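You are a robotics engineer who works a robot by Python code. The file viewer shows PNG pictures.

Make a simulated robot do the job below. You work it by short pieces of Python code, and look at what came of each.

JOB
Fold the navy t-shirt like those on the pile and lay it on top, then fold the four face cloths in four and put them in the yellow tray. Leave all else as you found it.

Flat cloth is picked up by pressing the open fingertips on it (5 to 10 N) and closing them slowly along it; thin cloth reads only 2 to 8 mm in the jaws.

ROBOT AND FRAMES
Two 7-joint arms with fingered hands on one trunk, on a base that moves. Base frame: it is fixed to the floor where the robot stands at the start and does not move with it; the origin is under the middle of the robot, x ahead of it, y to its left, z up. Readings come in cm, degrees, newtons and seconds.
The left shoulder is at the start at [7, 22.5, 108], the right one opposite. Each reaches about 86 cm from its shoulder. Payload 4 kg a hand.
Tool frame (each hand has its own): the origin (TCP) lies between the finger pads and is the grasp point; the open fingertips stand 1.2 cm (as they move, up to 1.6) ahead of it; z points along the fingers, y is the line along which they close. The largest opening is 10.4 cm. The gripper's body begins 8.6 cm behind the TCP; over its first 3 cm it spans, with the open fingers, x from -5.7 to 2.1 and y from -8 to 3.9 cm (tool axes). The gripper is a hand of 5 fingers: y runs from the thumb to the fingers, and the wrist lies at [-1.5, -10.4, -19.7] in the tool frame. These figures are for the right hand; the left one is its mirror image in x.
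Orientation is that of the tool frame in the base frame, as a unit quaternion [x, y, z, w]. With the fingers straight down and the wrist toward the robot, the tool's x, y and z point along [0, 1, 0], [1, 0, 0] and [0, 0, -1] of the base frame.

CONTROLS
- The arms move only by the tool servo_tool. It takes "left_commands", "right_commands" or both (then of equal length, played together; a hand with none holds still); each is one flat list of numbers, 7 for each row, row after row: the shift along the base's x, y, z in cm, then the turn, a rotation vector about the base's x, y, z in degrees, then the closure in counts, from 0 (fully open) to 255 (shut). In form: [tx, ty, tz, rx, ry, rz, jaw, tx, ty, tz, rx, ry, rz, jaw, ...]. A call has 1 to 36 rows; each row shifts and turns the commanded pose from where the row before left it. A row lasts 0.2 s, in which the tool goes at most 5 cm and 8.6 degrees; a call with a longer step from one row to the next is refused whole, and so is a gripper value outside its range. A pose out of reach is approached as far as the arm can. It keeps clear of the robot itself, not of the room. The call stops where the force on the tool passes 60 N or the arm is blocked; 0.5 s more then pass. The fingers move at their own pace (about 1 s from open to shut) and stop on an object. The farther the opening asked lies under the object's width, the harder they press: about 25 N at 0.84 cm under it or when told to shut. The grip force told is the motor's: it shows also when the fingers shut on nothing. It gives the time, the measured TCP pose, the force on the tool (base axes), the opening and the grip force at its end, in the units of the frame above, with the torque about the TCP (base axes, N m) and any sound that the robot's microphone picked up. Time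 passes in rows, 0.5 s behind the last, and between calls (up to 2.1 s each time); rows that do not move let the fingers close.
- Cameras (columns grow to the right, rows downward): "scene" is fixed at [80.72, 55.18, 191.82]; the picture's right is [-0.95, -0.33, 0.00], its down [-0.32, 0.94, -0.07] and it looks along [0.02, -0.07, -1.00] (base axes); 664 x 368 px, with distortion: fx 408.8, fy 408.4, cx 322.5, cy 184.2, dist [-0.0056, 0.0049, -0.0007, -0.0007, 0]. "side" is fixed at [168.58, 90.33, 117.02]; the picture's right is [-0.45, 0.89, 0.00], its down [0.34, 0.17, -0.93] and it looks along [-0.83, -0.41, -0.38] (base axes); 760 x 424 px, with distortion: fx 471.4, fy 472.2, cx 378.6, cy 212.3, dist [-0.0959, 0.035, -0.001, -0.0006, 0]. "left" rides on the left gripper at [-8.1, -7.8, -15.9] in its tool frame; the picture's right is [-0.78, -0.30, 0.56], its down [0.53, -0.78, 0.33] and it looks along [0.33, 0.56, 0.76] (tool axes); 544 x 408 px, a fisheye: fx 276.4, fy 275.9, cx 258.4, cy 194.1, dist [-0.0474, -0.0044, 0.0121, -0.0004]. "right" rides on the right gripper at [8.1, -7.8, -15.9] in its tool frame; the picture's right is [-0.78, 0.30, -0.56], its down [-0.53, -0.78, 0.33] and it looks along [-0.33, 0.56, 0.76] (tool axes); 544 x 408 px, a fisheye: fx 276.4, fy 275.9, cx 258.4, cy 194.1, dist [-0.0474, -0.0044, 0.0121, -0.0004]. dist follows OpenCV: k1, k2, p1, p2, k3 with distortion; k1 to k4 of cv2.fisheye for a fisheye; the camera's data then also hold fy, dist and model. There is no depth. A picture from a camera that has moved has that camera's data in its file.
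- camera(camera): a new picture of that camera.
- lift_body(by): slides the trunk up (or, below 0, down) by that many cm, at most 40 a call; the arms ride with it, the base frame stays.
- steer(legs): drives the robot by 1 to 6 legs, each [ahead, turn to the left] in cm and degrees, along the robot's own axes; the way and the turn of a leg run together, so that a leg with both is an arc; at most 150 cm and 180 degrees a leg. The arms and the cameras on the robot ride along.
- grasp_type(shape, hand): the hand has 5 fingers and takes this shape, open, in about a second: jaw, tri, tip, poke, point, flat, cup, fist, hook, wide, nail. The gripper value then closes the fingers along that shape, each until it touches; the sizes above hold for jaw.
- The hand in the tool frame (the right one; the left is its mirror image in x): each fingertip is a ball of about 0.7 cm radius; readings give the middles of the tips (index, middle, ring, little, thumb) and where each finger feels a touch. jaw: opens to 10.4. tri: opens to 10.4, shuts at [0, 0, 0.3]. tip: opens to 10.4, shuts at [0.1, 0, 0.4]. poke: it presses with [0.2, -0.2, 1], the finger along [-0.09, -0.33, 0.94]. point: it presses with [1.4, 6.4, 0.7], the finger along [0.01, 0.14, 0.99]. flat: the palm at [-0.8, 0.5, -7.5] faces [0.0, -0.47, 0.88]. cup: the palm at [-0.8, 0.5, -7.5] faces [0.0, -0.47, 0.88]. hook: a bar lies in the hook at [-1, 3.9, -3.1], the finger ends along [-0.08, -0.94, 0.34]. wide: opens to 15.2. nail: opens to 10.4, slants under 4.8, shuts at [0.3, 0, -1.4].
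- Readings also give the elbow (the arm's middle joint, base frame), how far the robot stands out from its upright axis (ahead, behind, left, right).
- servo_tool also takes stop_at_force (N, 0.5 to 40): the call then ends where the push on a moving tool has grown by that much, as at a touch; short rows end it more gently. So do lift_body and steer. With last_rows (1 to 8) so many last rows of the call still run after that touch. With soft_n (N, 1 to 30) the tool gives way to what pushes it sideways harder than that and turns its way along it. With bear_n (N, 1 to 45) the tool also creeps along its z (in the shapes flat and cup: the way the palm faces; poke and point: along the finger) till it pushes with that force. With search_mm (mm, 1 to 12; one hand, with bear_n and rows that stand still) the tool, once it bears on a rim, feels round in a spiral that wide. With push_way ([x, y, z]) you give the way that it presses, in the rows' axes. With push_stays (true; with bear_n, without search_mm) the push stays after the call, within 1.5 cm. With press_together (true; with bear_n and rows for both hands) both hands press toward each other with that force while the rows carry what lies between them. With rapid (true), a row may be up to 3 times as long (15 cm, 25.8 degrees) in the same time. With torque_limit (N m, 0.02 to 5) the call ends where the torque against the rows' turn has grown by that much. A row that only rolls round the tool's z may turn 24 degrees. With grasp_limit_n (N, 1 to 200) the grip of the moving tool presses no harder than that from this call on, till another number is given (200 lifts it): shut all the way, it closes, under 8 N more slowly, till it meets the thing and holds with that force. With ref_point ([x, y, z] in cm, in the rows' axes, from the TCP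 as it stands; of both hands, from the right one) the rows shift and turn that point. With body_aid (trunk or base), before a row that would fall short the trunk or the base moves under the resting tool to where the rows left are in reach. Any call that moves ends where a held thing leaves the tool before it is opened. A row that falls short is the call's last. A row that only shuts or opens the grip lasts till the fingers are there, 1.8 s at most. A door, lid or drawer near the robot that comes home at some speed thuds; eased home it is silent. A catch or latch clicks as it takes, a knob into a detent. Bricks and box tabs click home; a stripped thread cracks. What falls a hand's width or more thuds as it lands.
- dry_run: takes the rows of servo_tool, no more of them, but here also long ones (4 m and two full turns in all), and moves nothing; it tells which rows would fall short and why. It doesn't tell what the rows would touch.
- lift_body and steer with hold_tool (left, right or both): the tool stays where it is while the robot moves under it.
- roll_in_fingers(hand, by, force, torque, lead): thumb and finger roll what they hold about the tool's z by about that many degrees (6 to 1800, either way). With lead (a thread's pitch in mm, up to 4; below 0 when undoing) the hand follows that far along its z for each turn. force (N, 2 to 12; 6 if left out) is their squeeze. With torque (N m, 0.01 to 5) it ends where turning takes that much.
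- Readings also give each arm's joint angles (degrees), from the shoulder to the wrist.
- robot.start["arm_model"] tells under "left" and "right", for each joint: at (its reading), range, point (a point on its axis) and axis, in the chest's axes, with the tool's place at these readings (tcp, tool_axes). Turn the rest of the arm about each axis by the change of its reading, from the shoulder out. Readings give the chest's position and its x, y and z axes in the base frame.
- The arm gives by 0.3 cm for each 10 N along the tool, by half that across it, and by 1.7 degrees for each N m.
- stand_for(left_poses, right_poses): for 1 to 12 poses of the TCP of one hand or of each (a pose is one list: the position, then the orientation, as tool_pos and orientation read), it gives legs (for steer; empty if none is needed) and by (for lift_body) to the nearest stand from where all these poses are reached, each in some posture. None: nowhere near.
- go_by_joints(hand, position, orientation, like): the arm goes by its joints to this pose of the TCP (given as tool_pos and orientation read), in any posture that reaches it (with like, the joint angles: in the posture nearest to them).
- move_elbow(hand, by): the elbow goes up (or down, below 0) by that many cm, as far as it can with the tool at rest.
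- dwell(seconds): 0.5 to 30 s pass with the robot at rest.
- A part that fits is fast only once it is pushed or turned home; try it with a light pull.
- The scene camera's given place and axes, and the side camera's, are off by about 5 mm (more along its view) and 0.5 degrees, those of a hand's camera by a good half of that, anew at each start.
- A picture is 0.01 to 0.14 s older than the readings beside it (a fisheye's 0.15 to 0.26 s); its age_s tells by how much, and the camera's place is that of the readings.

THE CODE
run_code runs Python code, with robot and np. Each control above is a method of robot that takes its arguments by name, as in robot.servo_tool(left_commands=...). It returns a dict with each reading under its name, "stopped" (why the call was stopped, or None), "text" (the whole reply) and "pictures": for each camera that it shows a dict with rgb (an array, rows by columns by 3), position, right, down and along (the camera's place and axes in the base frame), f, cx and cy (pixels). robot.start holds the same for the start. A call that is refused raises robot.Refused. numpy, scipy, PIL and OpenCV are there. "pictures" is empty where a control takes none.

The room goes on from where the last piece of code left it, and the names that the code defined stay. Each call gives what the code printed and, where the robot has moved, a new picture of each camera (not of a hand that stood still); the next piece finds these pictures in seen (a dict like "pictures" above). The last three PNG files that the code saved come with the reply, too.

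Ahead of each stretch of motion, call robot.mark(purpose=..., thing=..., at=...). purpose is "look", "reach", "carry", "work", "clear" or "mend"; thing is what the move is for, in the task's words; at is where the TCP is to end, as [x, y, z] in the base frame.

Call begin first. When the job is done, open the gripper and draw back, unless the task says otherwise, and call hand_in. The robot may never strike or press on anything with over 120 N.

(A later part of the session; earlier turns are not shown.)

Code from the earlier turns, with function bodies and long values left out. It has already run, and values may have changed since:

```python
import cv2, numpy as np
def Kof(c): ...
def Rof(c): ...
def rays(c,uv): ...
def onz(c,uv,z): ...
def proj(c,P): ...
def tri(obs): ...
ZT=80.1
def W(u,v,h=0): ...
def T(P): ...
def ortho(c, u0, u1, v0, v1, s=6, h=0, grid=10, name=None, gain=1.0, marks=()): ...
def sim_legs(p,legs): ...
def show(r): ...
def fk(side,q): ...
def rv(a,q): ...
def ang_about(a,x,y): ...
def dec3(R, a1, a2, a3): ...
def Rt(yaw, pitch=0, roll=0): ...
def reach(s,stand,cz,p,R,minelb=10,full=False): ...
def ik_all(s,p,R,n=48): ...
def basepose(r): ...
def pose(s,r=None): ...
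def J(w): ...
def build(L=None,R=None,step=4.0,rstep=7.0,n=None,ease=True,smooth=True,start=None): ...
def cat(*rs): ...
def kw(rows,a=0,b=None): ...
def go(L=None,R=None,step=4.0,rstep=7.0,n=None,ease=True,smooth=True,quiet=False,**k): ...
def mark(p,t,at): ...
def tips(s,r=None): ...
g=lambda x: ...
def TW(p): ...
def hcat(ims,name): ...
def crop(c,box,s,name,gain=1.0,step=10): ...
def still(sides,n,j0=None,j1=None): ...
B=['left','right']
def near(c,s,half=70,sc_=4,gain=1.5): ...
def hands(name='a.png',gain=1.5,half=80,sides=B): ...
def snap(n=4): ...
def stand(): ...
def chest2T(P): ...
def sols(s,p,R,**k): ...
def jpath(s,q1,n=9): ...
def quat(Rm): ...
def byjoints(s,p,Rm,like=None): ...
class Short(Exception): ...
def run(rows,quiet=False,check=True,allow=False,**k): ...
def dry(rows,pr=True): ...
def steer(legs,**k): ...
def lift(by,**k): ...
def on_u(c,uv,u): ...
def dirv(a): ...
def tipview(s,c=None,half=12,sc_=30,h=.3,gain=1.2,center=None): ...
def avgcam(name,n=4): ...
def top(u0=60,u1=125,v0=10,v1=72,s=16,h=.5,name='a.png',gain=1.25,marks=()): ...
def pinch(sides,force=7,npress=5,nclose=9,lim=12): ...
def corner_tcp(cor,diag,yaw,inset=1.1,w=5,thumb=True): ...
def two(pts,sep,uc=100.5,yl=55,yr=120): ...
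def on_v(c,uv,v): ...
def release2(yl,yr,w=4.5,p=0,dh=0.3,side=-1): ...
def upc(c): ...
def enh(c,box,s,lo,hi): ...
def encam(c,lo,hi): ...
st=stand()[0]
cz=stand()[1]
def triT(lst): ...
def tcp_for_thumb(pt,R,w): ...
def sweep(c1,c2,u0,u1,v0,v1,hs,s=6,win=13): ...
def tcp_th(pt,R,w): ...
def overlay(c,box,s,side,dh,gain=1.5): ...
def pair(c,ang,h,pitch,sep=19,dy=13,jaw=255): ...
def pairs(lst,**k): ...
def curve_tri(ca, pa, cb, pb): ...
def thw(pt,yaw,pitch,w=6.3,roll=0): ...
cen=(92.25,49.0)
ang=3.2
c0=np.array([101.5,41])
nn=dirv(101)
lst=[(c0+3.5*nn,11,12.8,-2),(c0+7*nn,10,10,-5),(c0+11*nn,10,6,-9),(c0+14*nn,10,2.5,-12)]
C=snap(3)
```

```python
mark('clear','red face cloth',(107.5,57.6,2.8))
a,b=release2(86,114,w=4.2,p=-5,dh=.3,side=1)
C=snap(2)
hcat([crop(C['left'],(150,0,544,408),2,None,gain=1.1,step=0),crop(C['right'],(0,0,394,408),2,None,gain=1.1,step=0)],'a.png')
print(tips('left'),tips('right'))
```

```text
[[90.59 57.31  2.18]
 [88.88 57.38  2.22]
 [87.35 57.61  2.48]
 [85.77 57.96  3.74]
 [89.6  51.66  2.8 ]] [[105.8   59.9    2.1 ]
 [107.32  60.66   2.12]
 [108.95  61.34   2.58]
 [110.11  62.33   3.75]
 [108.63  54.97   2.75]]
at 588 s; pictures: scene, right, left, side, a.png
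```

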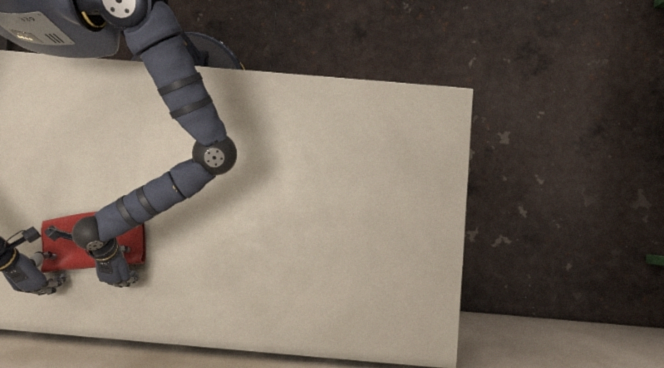

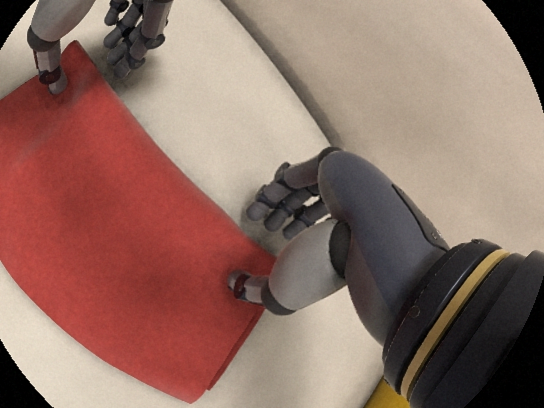

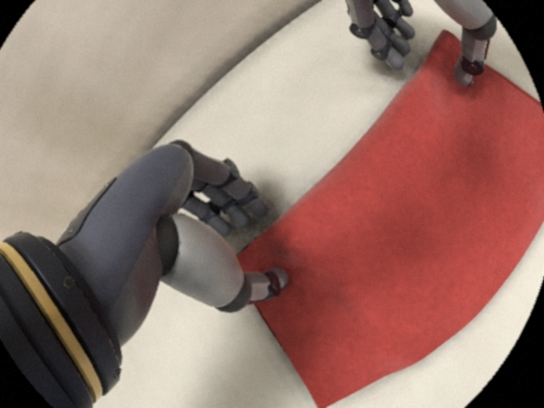

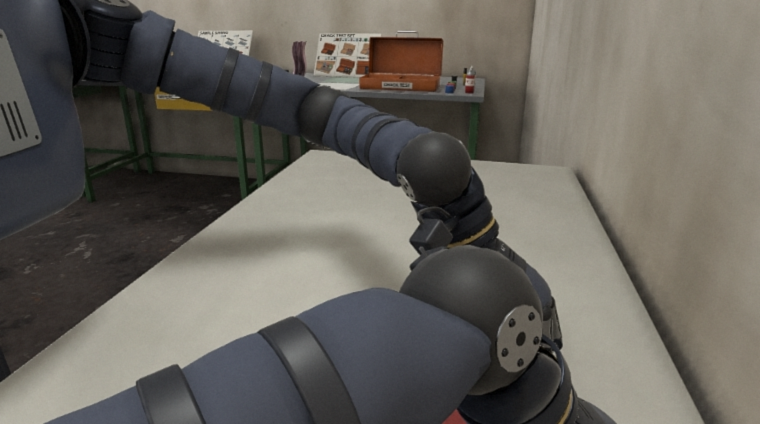

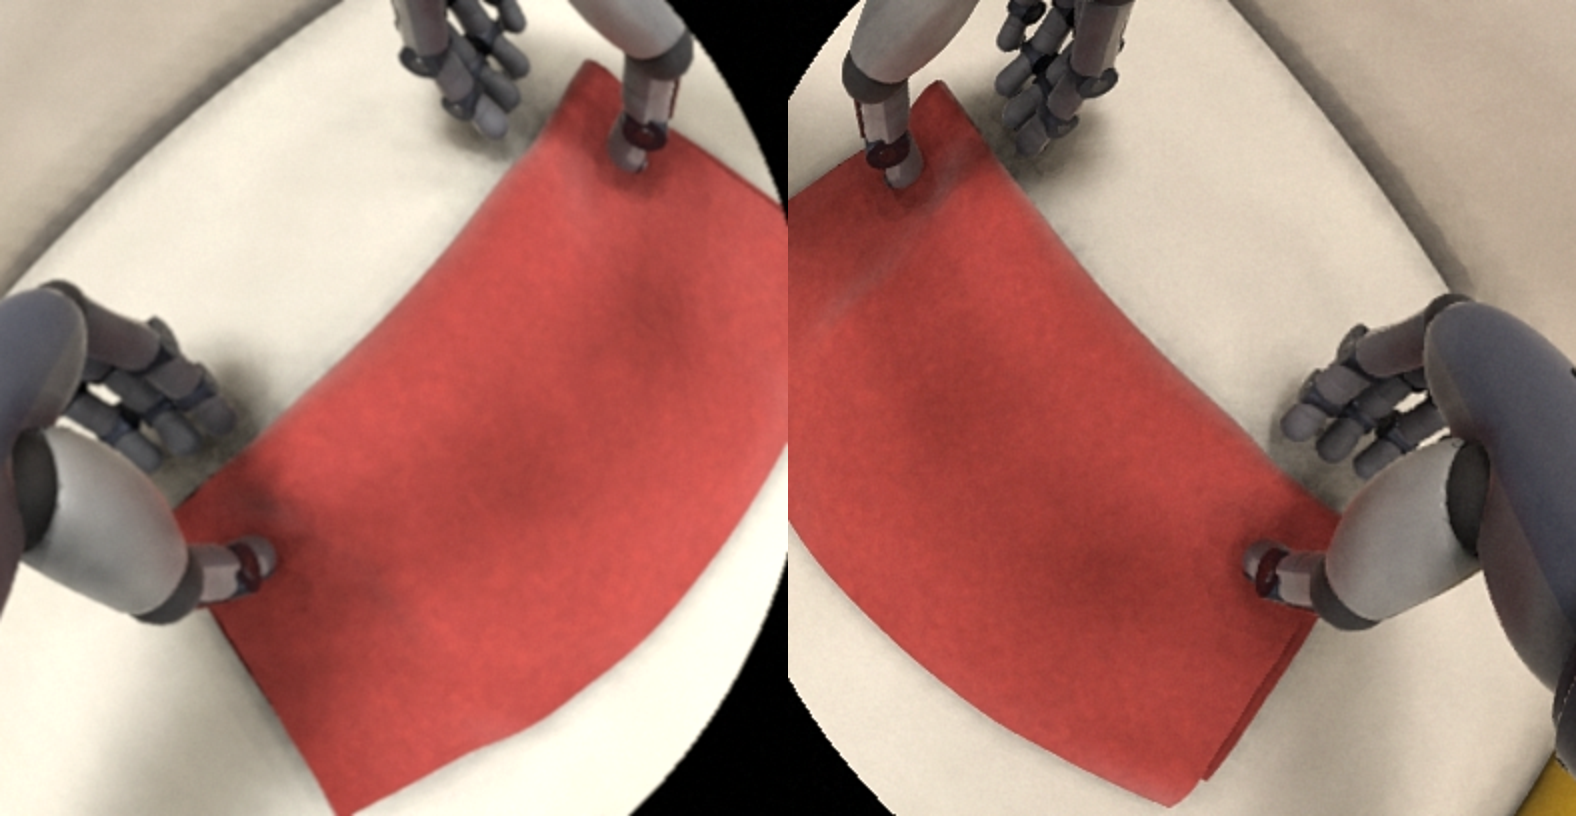

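```python
mark('reach','red face cloth',(99.7,49.5,6))
print(reach('left',st,cz,(72,47,14),Rt(60,0)),reach('right',st,cz,(99.7,49.5,2),Rt(190,2)))
go(L=[((88.5,54.5,5.5),Rt(84,-4),J(4.5)),((80,51.5,10),Rt(72,-2),J(7)),((72,47,14),Rt(60,0),0)],
   R=[((107.5,57.2,5.5),Rt(120,-4),J(4.5)),((104.5,53.5,7),Rt(152,-1),J(5.3)),((99.9,49.5,6),Rt(190,2),J(6))],step=3.5)
C=snap(5)
a_=ortho(C['scene'],80,120,35,65,s=20,h=.8,grid=5,name=None,gain=1.25); b_=ortho(C['right'],80,120,35,65,s=20,h=.8,grid=5,name=None,gain=1.1)
hcat([a_,b_],'a.png')
a_=ortho(C['side'],80,120,35,65,s=20,h=.8,grid=5,name=None,gain=1.25); b_=ortho(C['left'],80,120,35,65,s=20,h=.8,grid=5,name=None,gain=1.1)
hcat([a_,b_],'b.png')
```

```text
35 41
t 591.6 stopped None base [100.71  -6.72  89.85] chest z 115.81
  left uvh [72.02 46.99 13.97] F [0.5, -0.1, -0.3] w 10.3 gf 0.1 q [64.1, 68.8, -62.3, 108.9, 77.3, -59.2, 8.8] elb [48.16 12.98 30.6 ]
  right uvh [99.9  49.55  6.02] F [2.9, 2.1, 0.3] w 5.81 gf 0.1 q [64.5, 16.4, -63.6, 68.5, 92.7, -75.0, -58.2] elb [130.96  29.58  22.7 ]
at 592 s; pictures: scene, right, left, side, a.png, b.png
```

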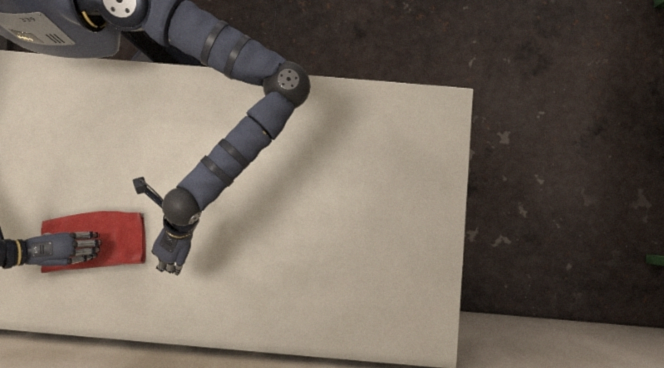

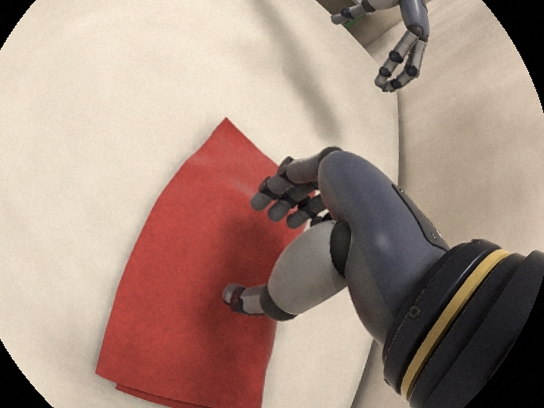

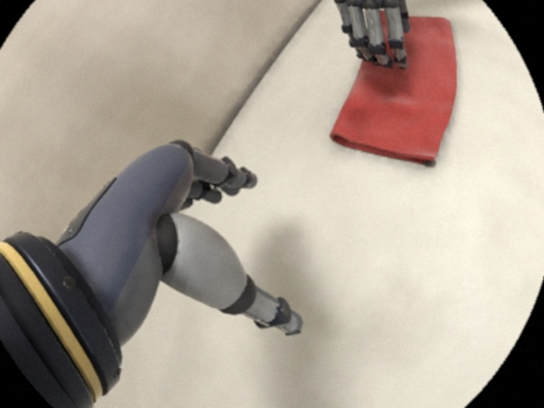

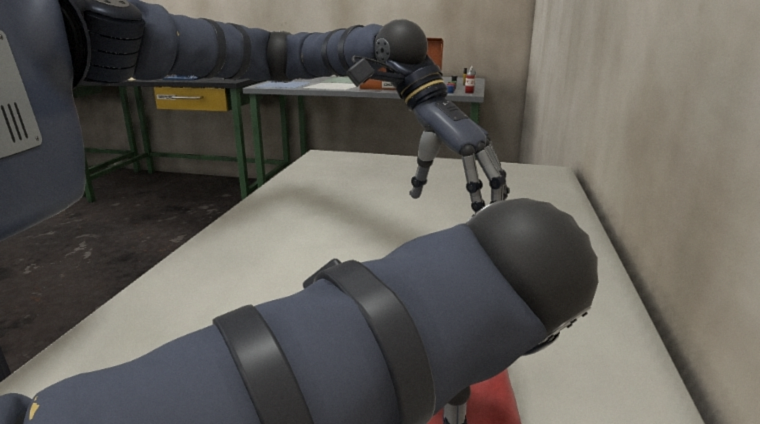

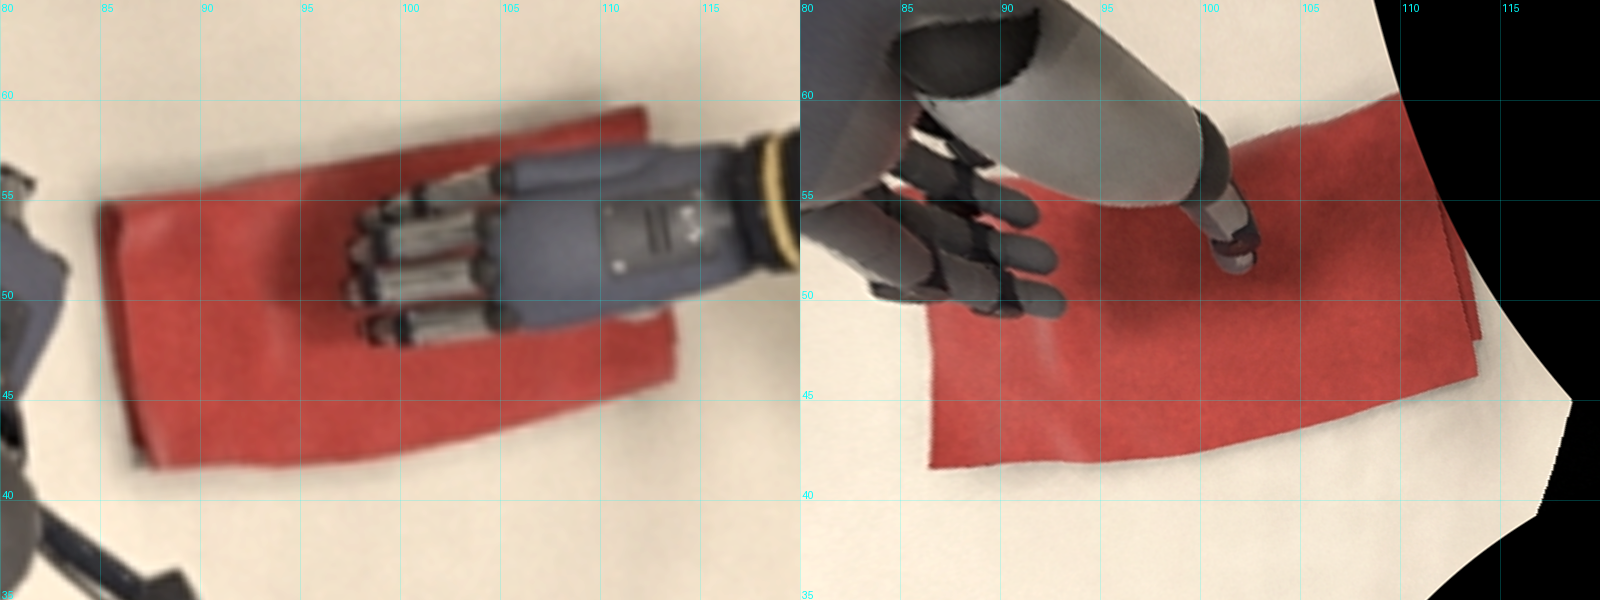

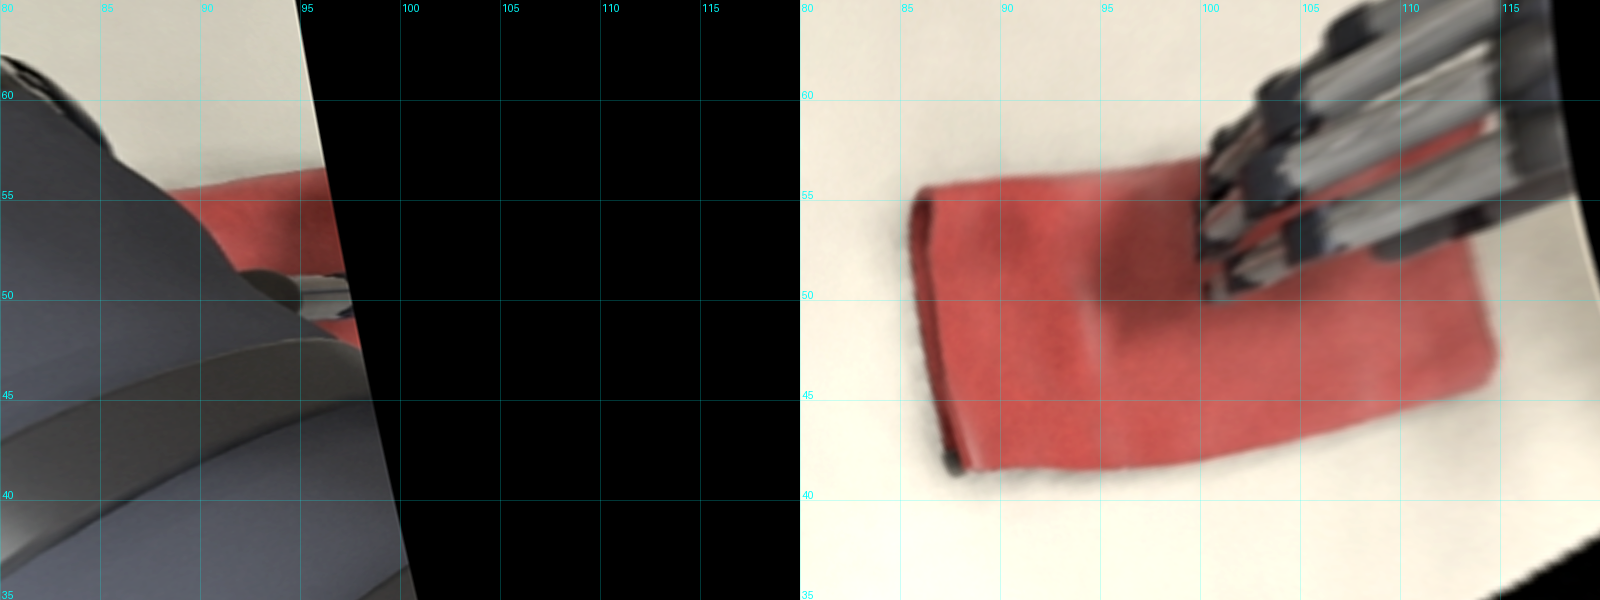

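```python
mark('reach','red face cloth',(99.85,50.1,2.0))
go(R=[((99.85,50.0,4),Rt(189.7,2),J(6)),((99.85,50.1,2.0),Rt(189.7,2),J(6))],step=1.6,quiet=True)
mark('work','red face cloth',(99.85,50.1,18))
pinch(['right'],force=8,npress=5,nclose=10)
go(R=[((99.85,50.1,3.9),Rt(189.7,2))],n=5)
C=snap(3)
hcat([crop(C['left'],(300,0,500,200),4,None,gain=1.1,step=0),crop(C['right'],(60,100,360,408),3,None,gain=1.1,step=0)],'a.png')
```

```text
t 598.5 stopped None base [100.68  -6.82  89.85] chest z 115.81
  left uvh [71.96 46.93 13.98] F [1.1, -0.7, 0.3] w 10.3 gf 0.1 q [64.1, 68.8, -62.3, 108.9, 77.4, -59.2, 8.8] elb [48.16 12.98 30.6 ]
  right uvh [99.68 50.05  1.41] F [1.6, 0.8, 6.4] w 1.9 gf 11.7 q [61.0, 14.2, -63.7, 62.6, 91.4, -72.2, -63.6] elb [129.67  28.98  20.7 ]
t 600.0 stopped None base [100.7   -6.72  89.85] chest z 115.81
  left uvh [71.98 47.01 13.95] F [0.5, -1.7, 0.4] w 10.3 gf 0.1 q [64.2, 68.8, -62.3, 108.9, 77.4, -59.2, 8.8] elb [48.16 12.98 30.6 ]
  right uvh [99.98 50.08  3.38] F [3.9, 1.0, -0.9] w 1.42 gf 11.9 q [62.5, 14.8, -63.1, 64.3, 91.7, -74.3, -61.4] elb [130.06  29.29  21.6 ]
at 600 s; pictures: scene, right, side, a.png
```

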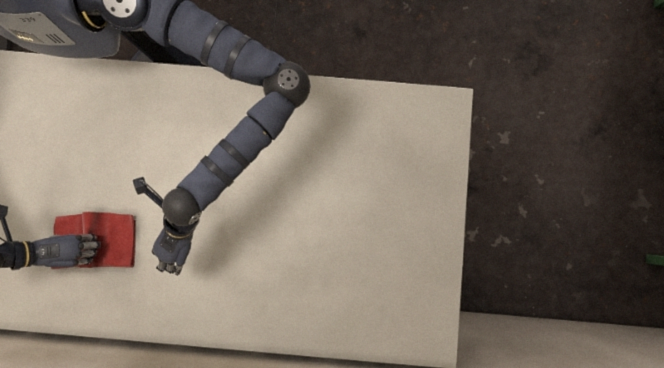

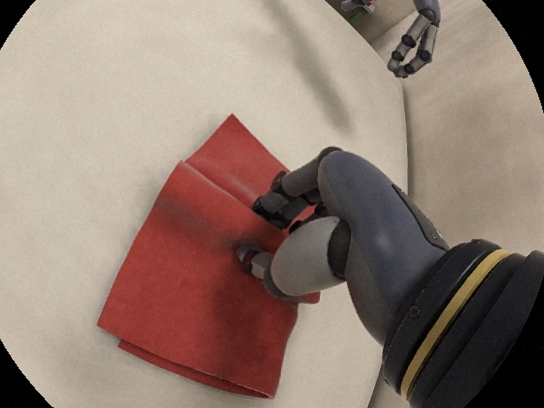

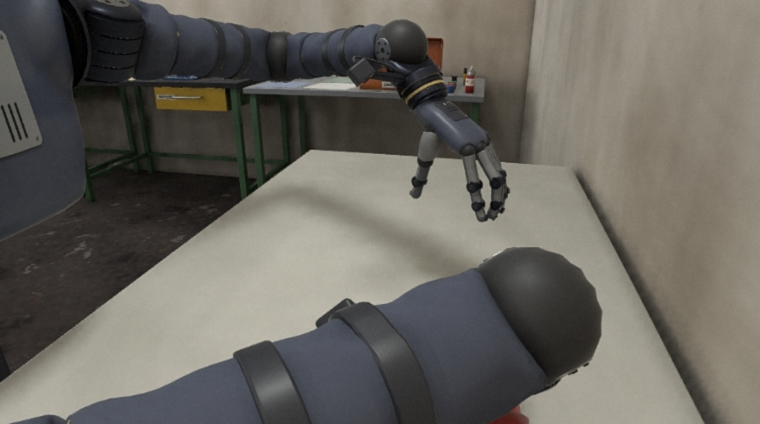

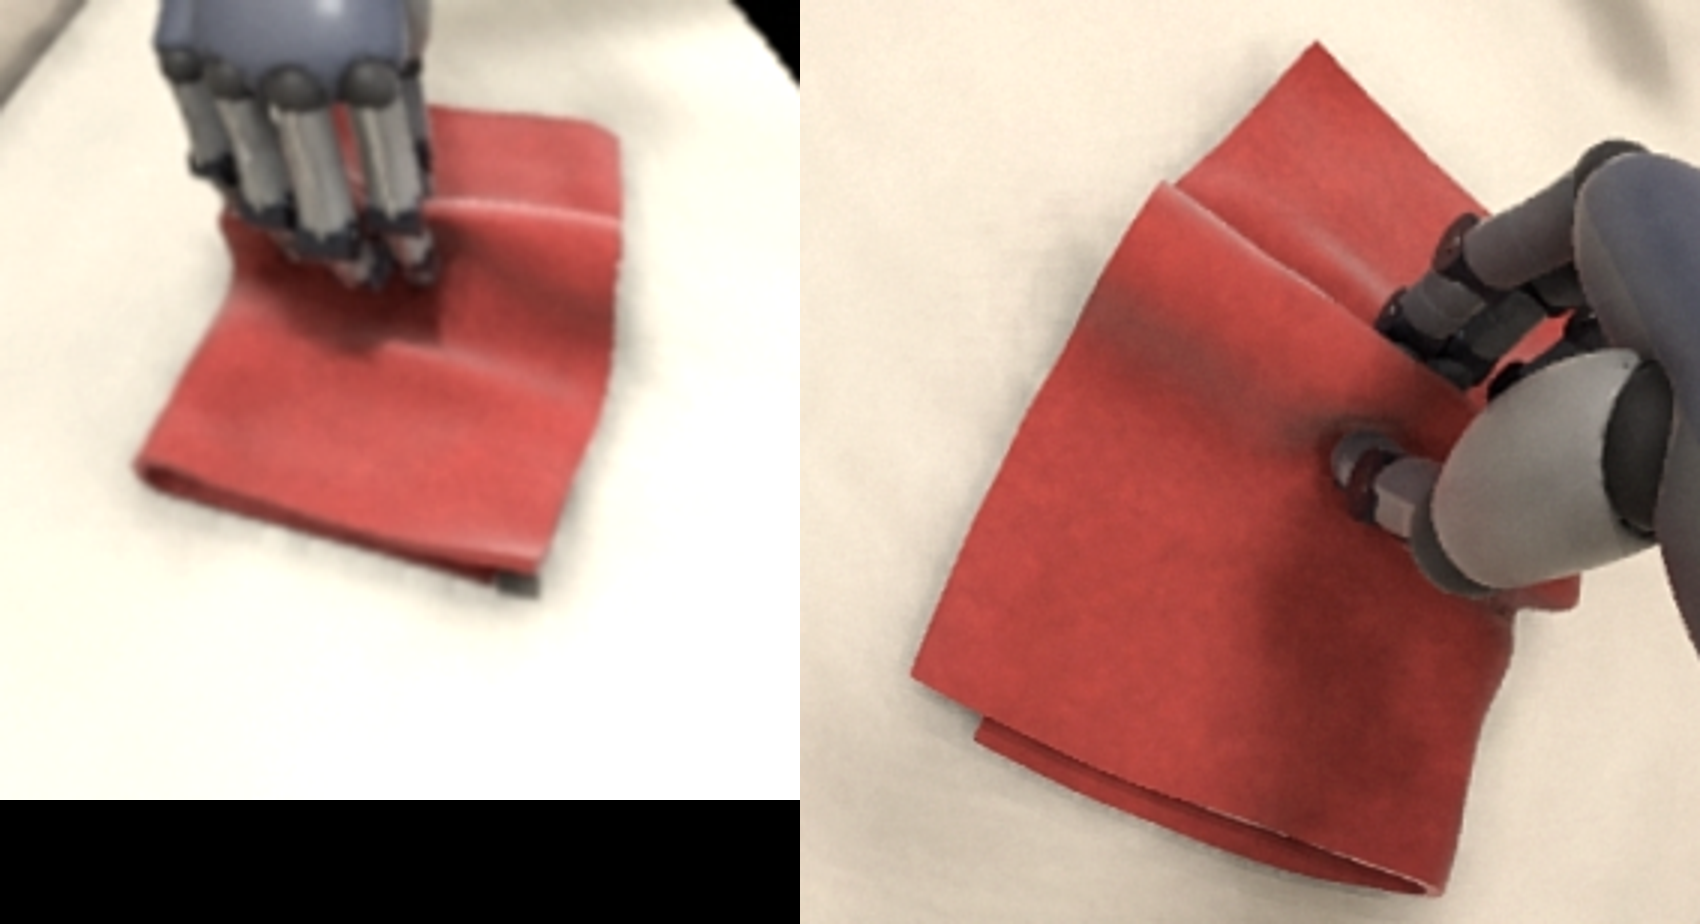

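```python
mark('carry','red face cloth',(161.5,59.2,4.7))
go(R=[((99.9,50.1,9),Rt(189.7,1)),((100.8,50,15),Rt(188,0)),((105,49.3,19.5),Rt(179,0,-1))],step=2.2)
C=snap(3)
hcat([crop(C['left'],(300,0,544,220),4,None,gain=1.1,step=0),crop(C['right'],(130,150,380,400),3,None,gain=1.1,step=0)],'a.png')
```

```text
t 602.5 stopped None base [100.71  -6.71  89.85] chest z 115.86
  left uvh [71.98 47.01 13.94] F [0.4, -2.4, -0.7] w 10.3 gf 0.0 q [64.1, 68.8, -62.3, 108.8, 77.3, -59.1, 8.8] elb [48.16 12.98 30.7 ]
  right uvh [105.    49.33  19.53] F [1.6, 0.6, -1.7] w 1.44 gf 12.0 q [73.9, 25.4, -57.8, 82.3, 93.1, -82.4, -37.5] elb [135.95  29.76  28.3 ]
at 605 s; pictures: scene, right, side, a.png
```

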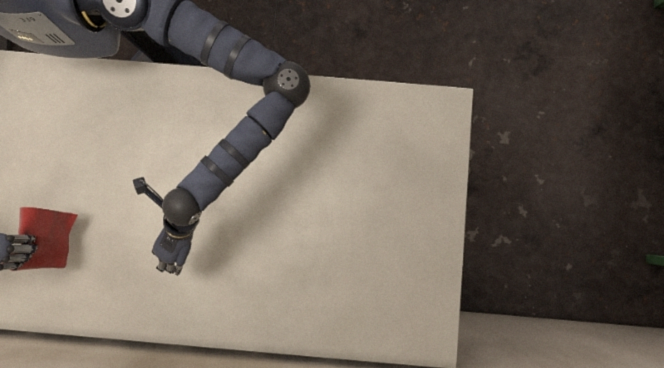

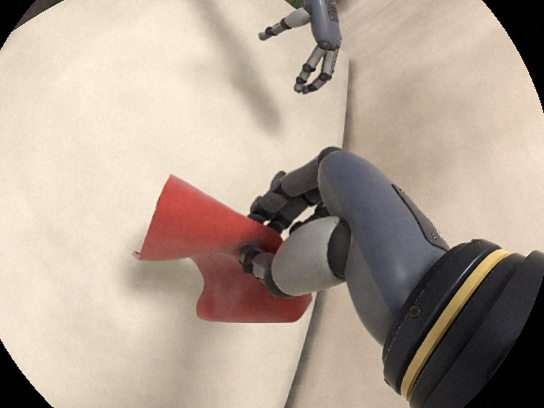

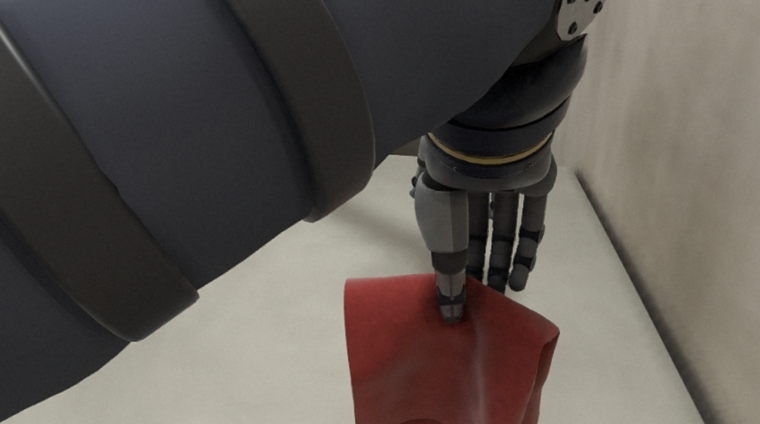

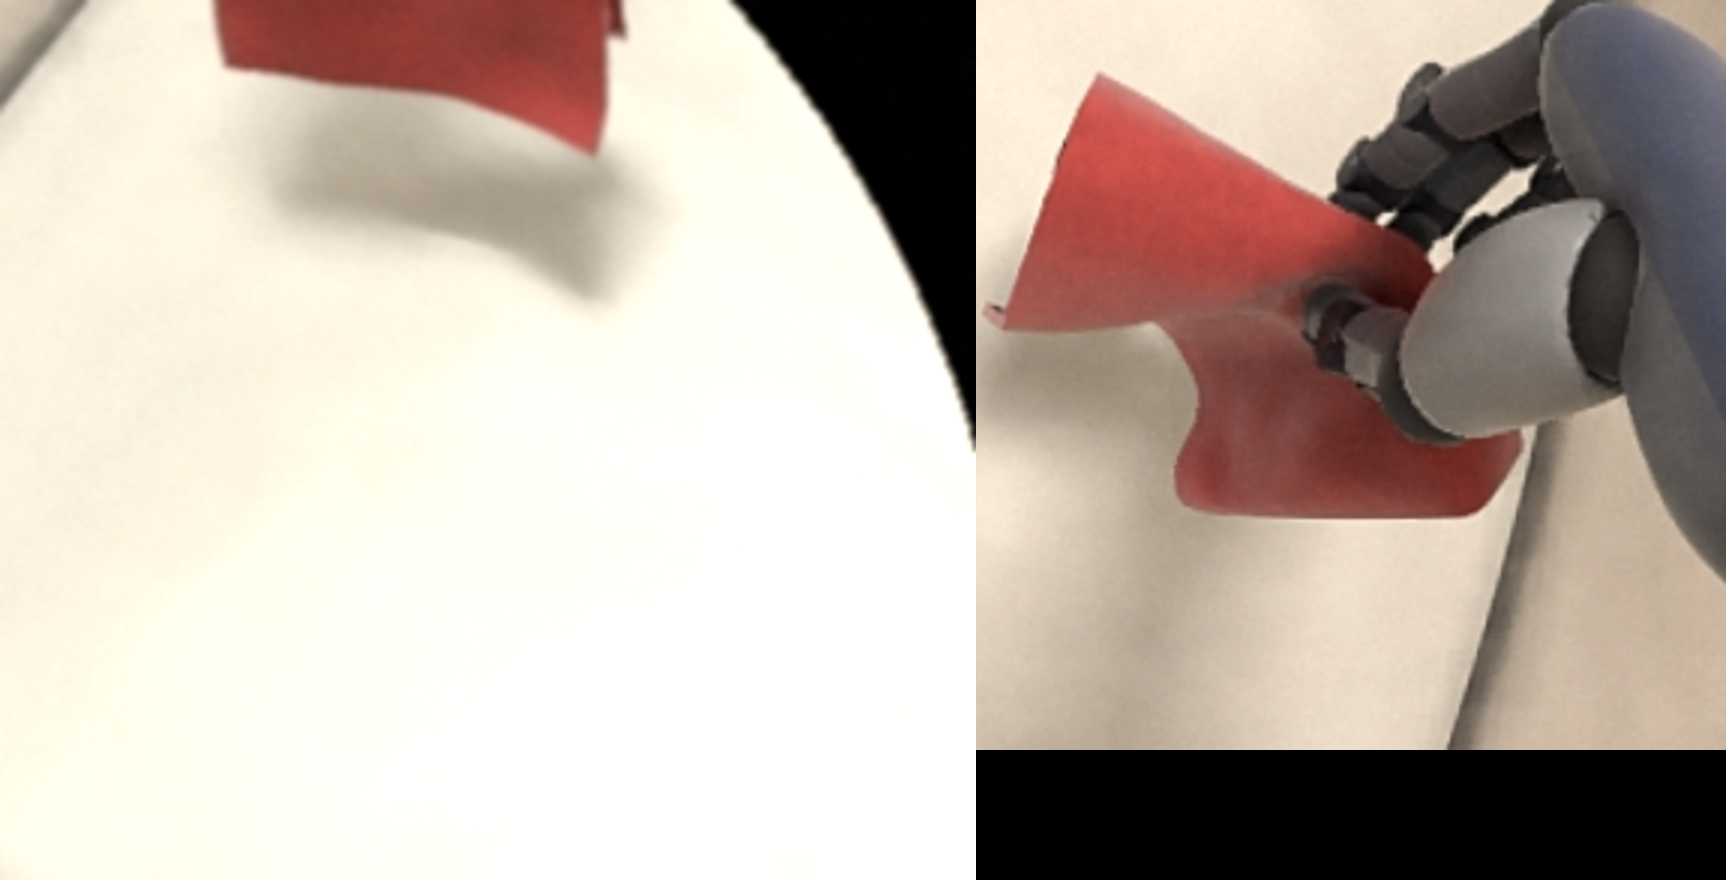

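```python
go(R=[((125,46.5,24),Rt(142,0,-3)),((150,43,24.5),Rt(104,0,-6)),((161.3,42.2,23),Rt(91,0,-7))],step=3.5)
C=snap(5)
crop(C['right'],(100,60,460,408),3,'a.png',gain=1.1,step=20)
ortho(C['right'],130,178,28,72,s=18,h=2.2,grid=5,name='b.png',gain=1.1)
```

```text
t 608.8 stopped None base [100.74  -6.73  89.85] chest z 115.91
  left uvh [72.   47.   13.95] F [-0.6, -0.6, -1.4] w 10.3 gf 0.0 q [64.0, 68.8, -62.4, 108.8, 77.3, -59.1, 8.8] elb [48.16 12.98 30.7 ]
  right uvh [161.41  42.22  23.02] F [1.3, -2.7, 0.2] w 1.27 gf 11.9 q [56.0, 91.3, -44.6, 86.8, 87.1, -63.6, -7.2] elb [156.25   1.52  36.6 ]
at 610 s; pictures: scene, right, side, a.png, b.png
```

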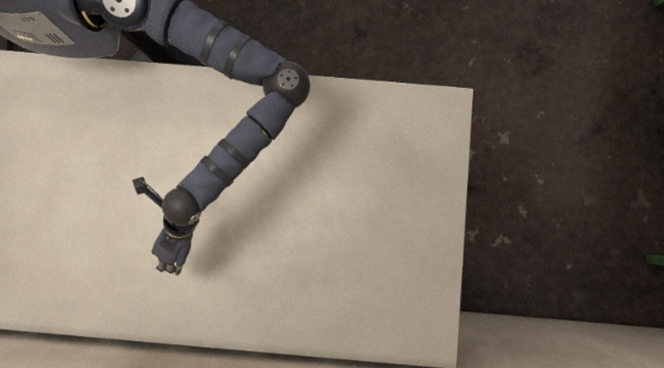

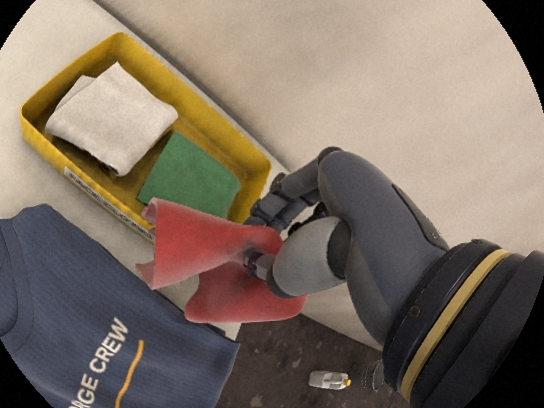

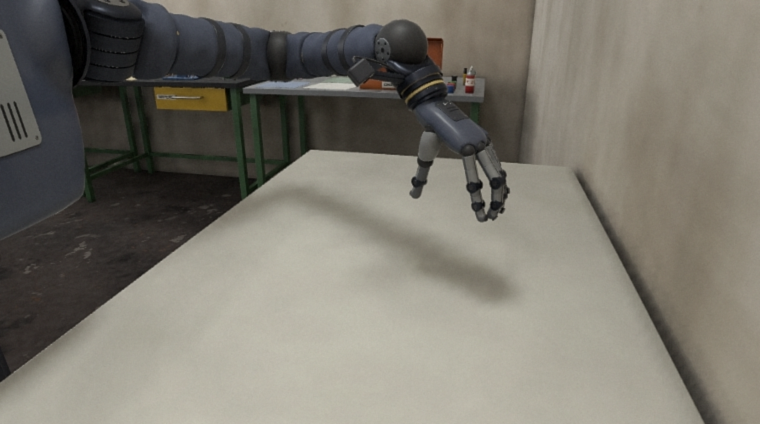

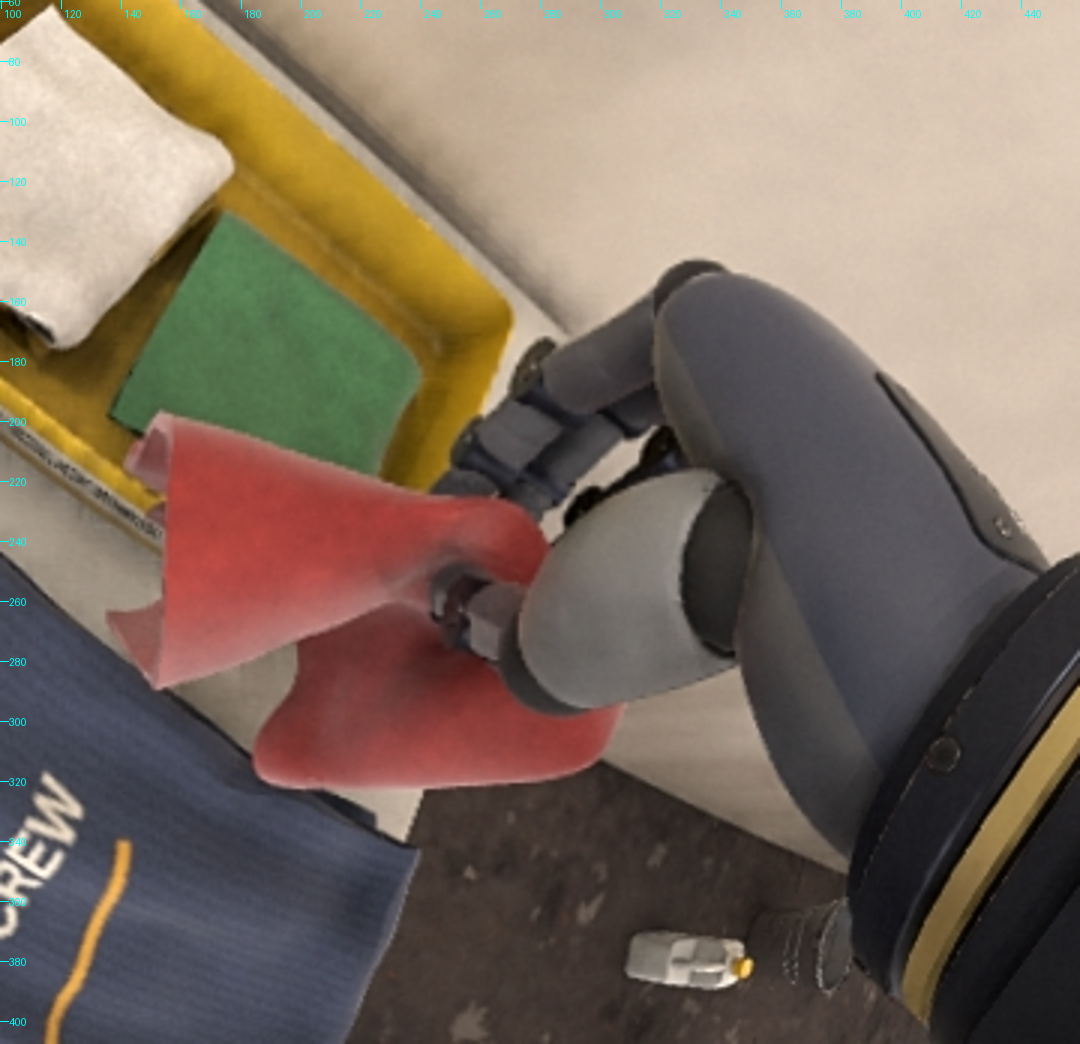

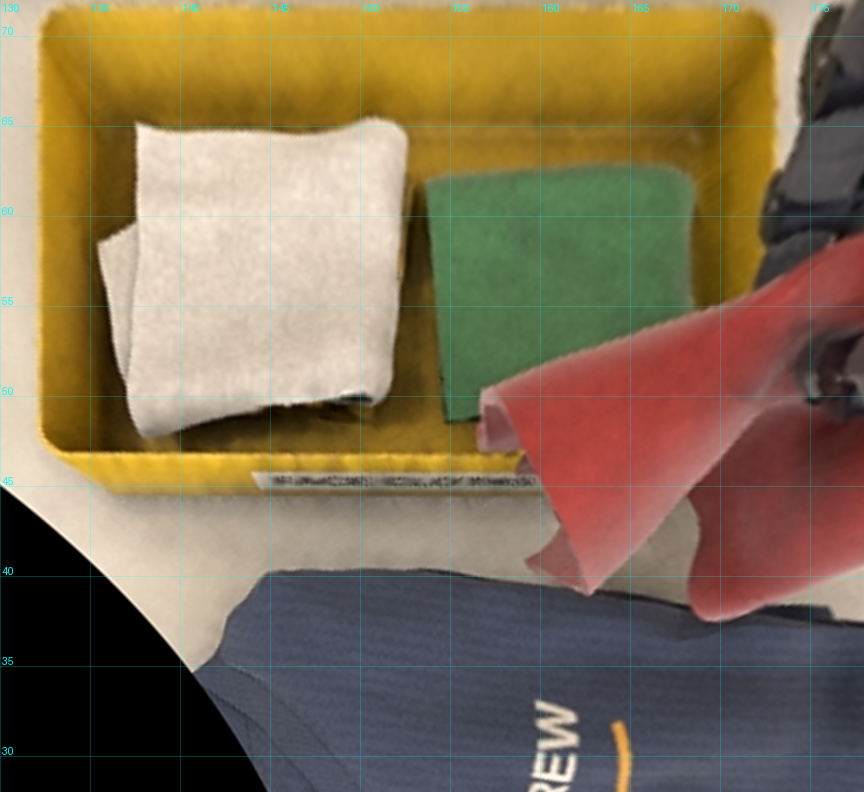

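```python
for p in [(150,232),(141,215),(135,264),(152,288),(185,315)]: print(p,[T(onz(C['right'],[p],ZT+h))[0].round(1) for h in (11,13)])
path=[((162.0,41.8,17.5),Rt(90,0,-7)),((162.0,44,15.9),Rt(90,-2,-7)),((161.9,47.5,13.9),Rt(89,-4,-7)),((161.8,52.5,11.0),Rt(88,-6,-7))]
go(R=path,step=1.6)
C=snap(4)
crop(C['right'],(40,60,400,408),3,'a.png',gain=1.1,step=20)
```

```text
(150, 232) [array([157. ,  42.9,  11. ]), array([156.6,  42.2,  13. ])]
(141, 215) [array([155.3,  43.8,  11. ]), array([155. ,  43.1,  13. ])]
(135, 264) [array([157.2,  39.1,  11. ]), array([156.8,  38.7,  13. ])]
(152, 288) [array([159.9,  37.9,  11. ]), array([159.2,  37.6,  13. ])]
(185, 315) [array([164.4,  37. ,  11. ]), array([163.4,  36.8,  13. ])]
t 613.0 stopped None base [100.73  -6.72  89.85] chest z 115.93
  left uvh [71.99 47.01 13.95] F [0.5, -1.0, -1.5] w 10.3 gf 0.1 q [64.0, 68.8, -62.4, 108.8, 77.3, -59.0, 8.8] elb [48.16 12.98 30.7 ]
  right uvh [161.7   52.53  11.  ] F [1.2, -3.0, 0.0] w 1.27 gf 12.6 q [63.3, 65.0, -53.1, 57.7, 73.7, -63.2, -12.3] elb [152.5   14.43  30.  ]
at 613 s; pictures: scene, right, side, a.png
```

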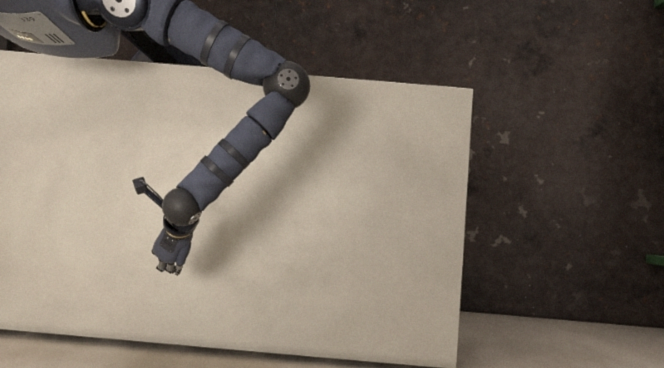

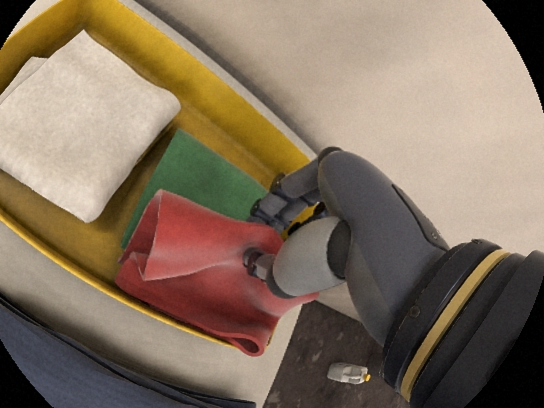

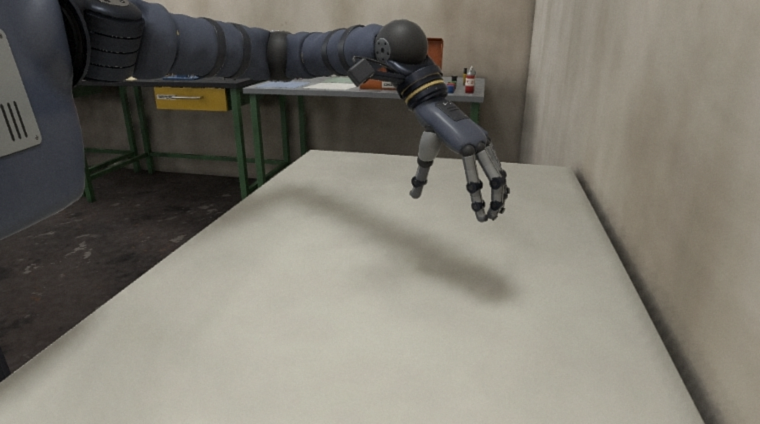

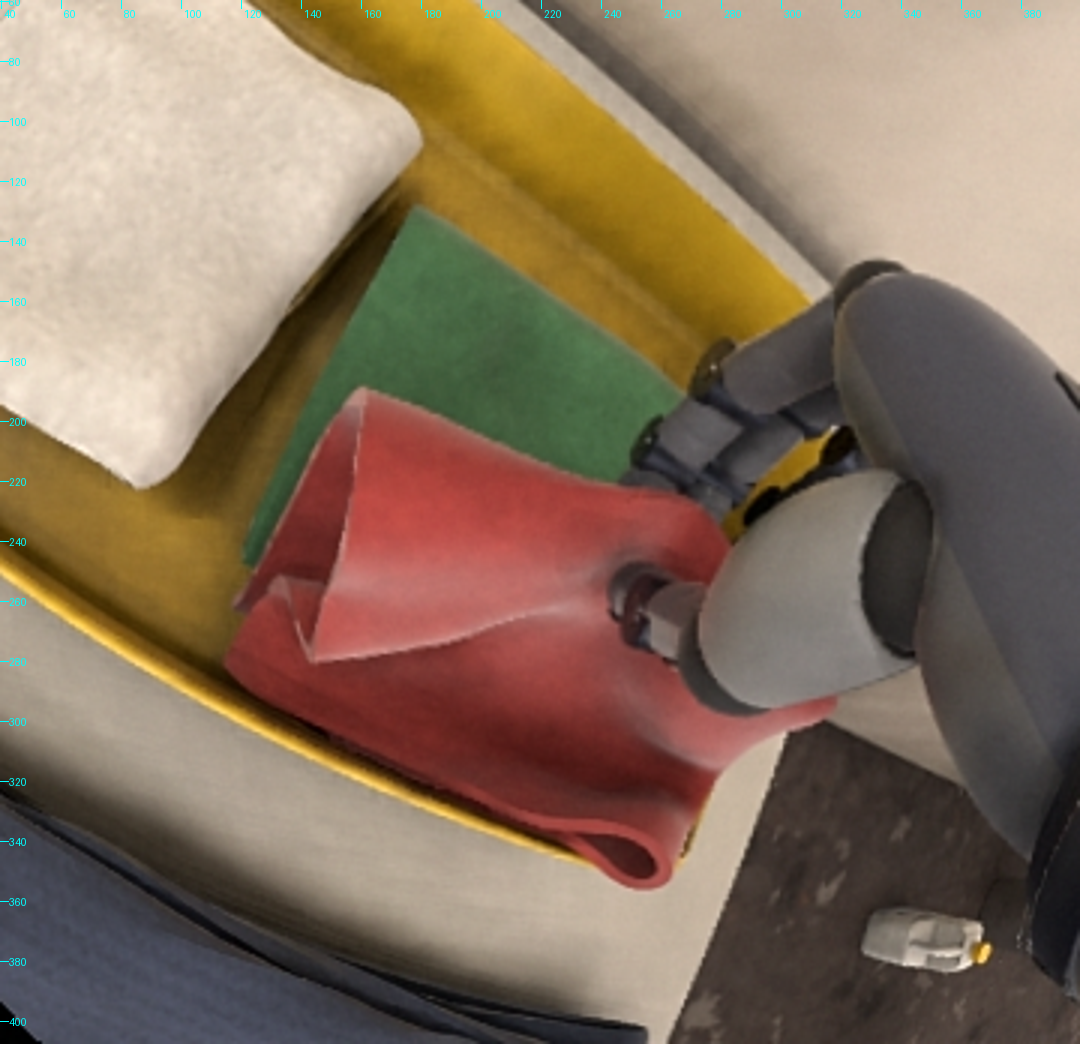

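```python
path=[((161.7,55.5,8.9),Rt(88,-4,-8)),((161.6,57.8,6.6),Rt(88,-2,-8)),((161.3,59.3,4.7),Rt(88,-2,-9))]
go(R=path,step=1.3)
C=snap(4)
crop(C['right'],(40,60,400,408),3,'a.png',gain=1.1,step=20)
ortho(C['right'],140,175,40,70,s=24,h=3.5,grid=5,name='b.png',gain=1.1)
```

```text
t 615.7 stopped None base [100.72  -6.77  89.84] chest z 115.93
  left uvh [71.99 46.97 13.97] F [0.1, -2.1, -0.1] w 10.3 gf 0.0 q [64.0, 68.8, -62.4, 108.8, 77.3, -59.0, 8.8] elb [48.16 12.98 30.7 ]
  right uvh [161.37  59.17   4.82] F [1.7, -3.7, 2.2] w 1.2 gf 11.7 q [64.5, 50.2, -52.6, 36.2, 70.3, -50.9, -21.5] elb [147.62  20.82  27.3 ]
at 616 s; pictures: scene, right, side, a.png, b.png
```

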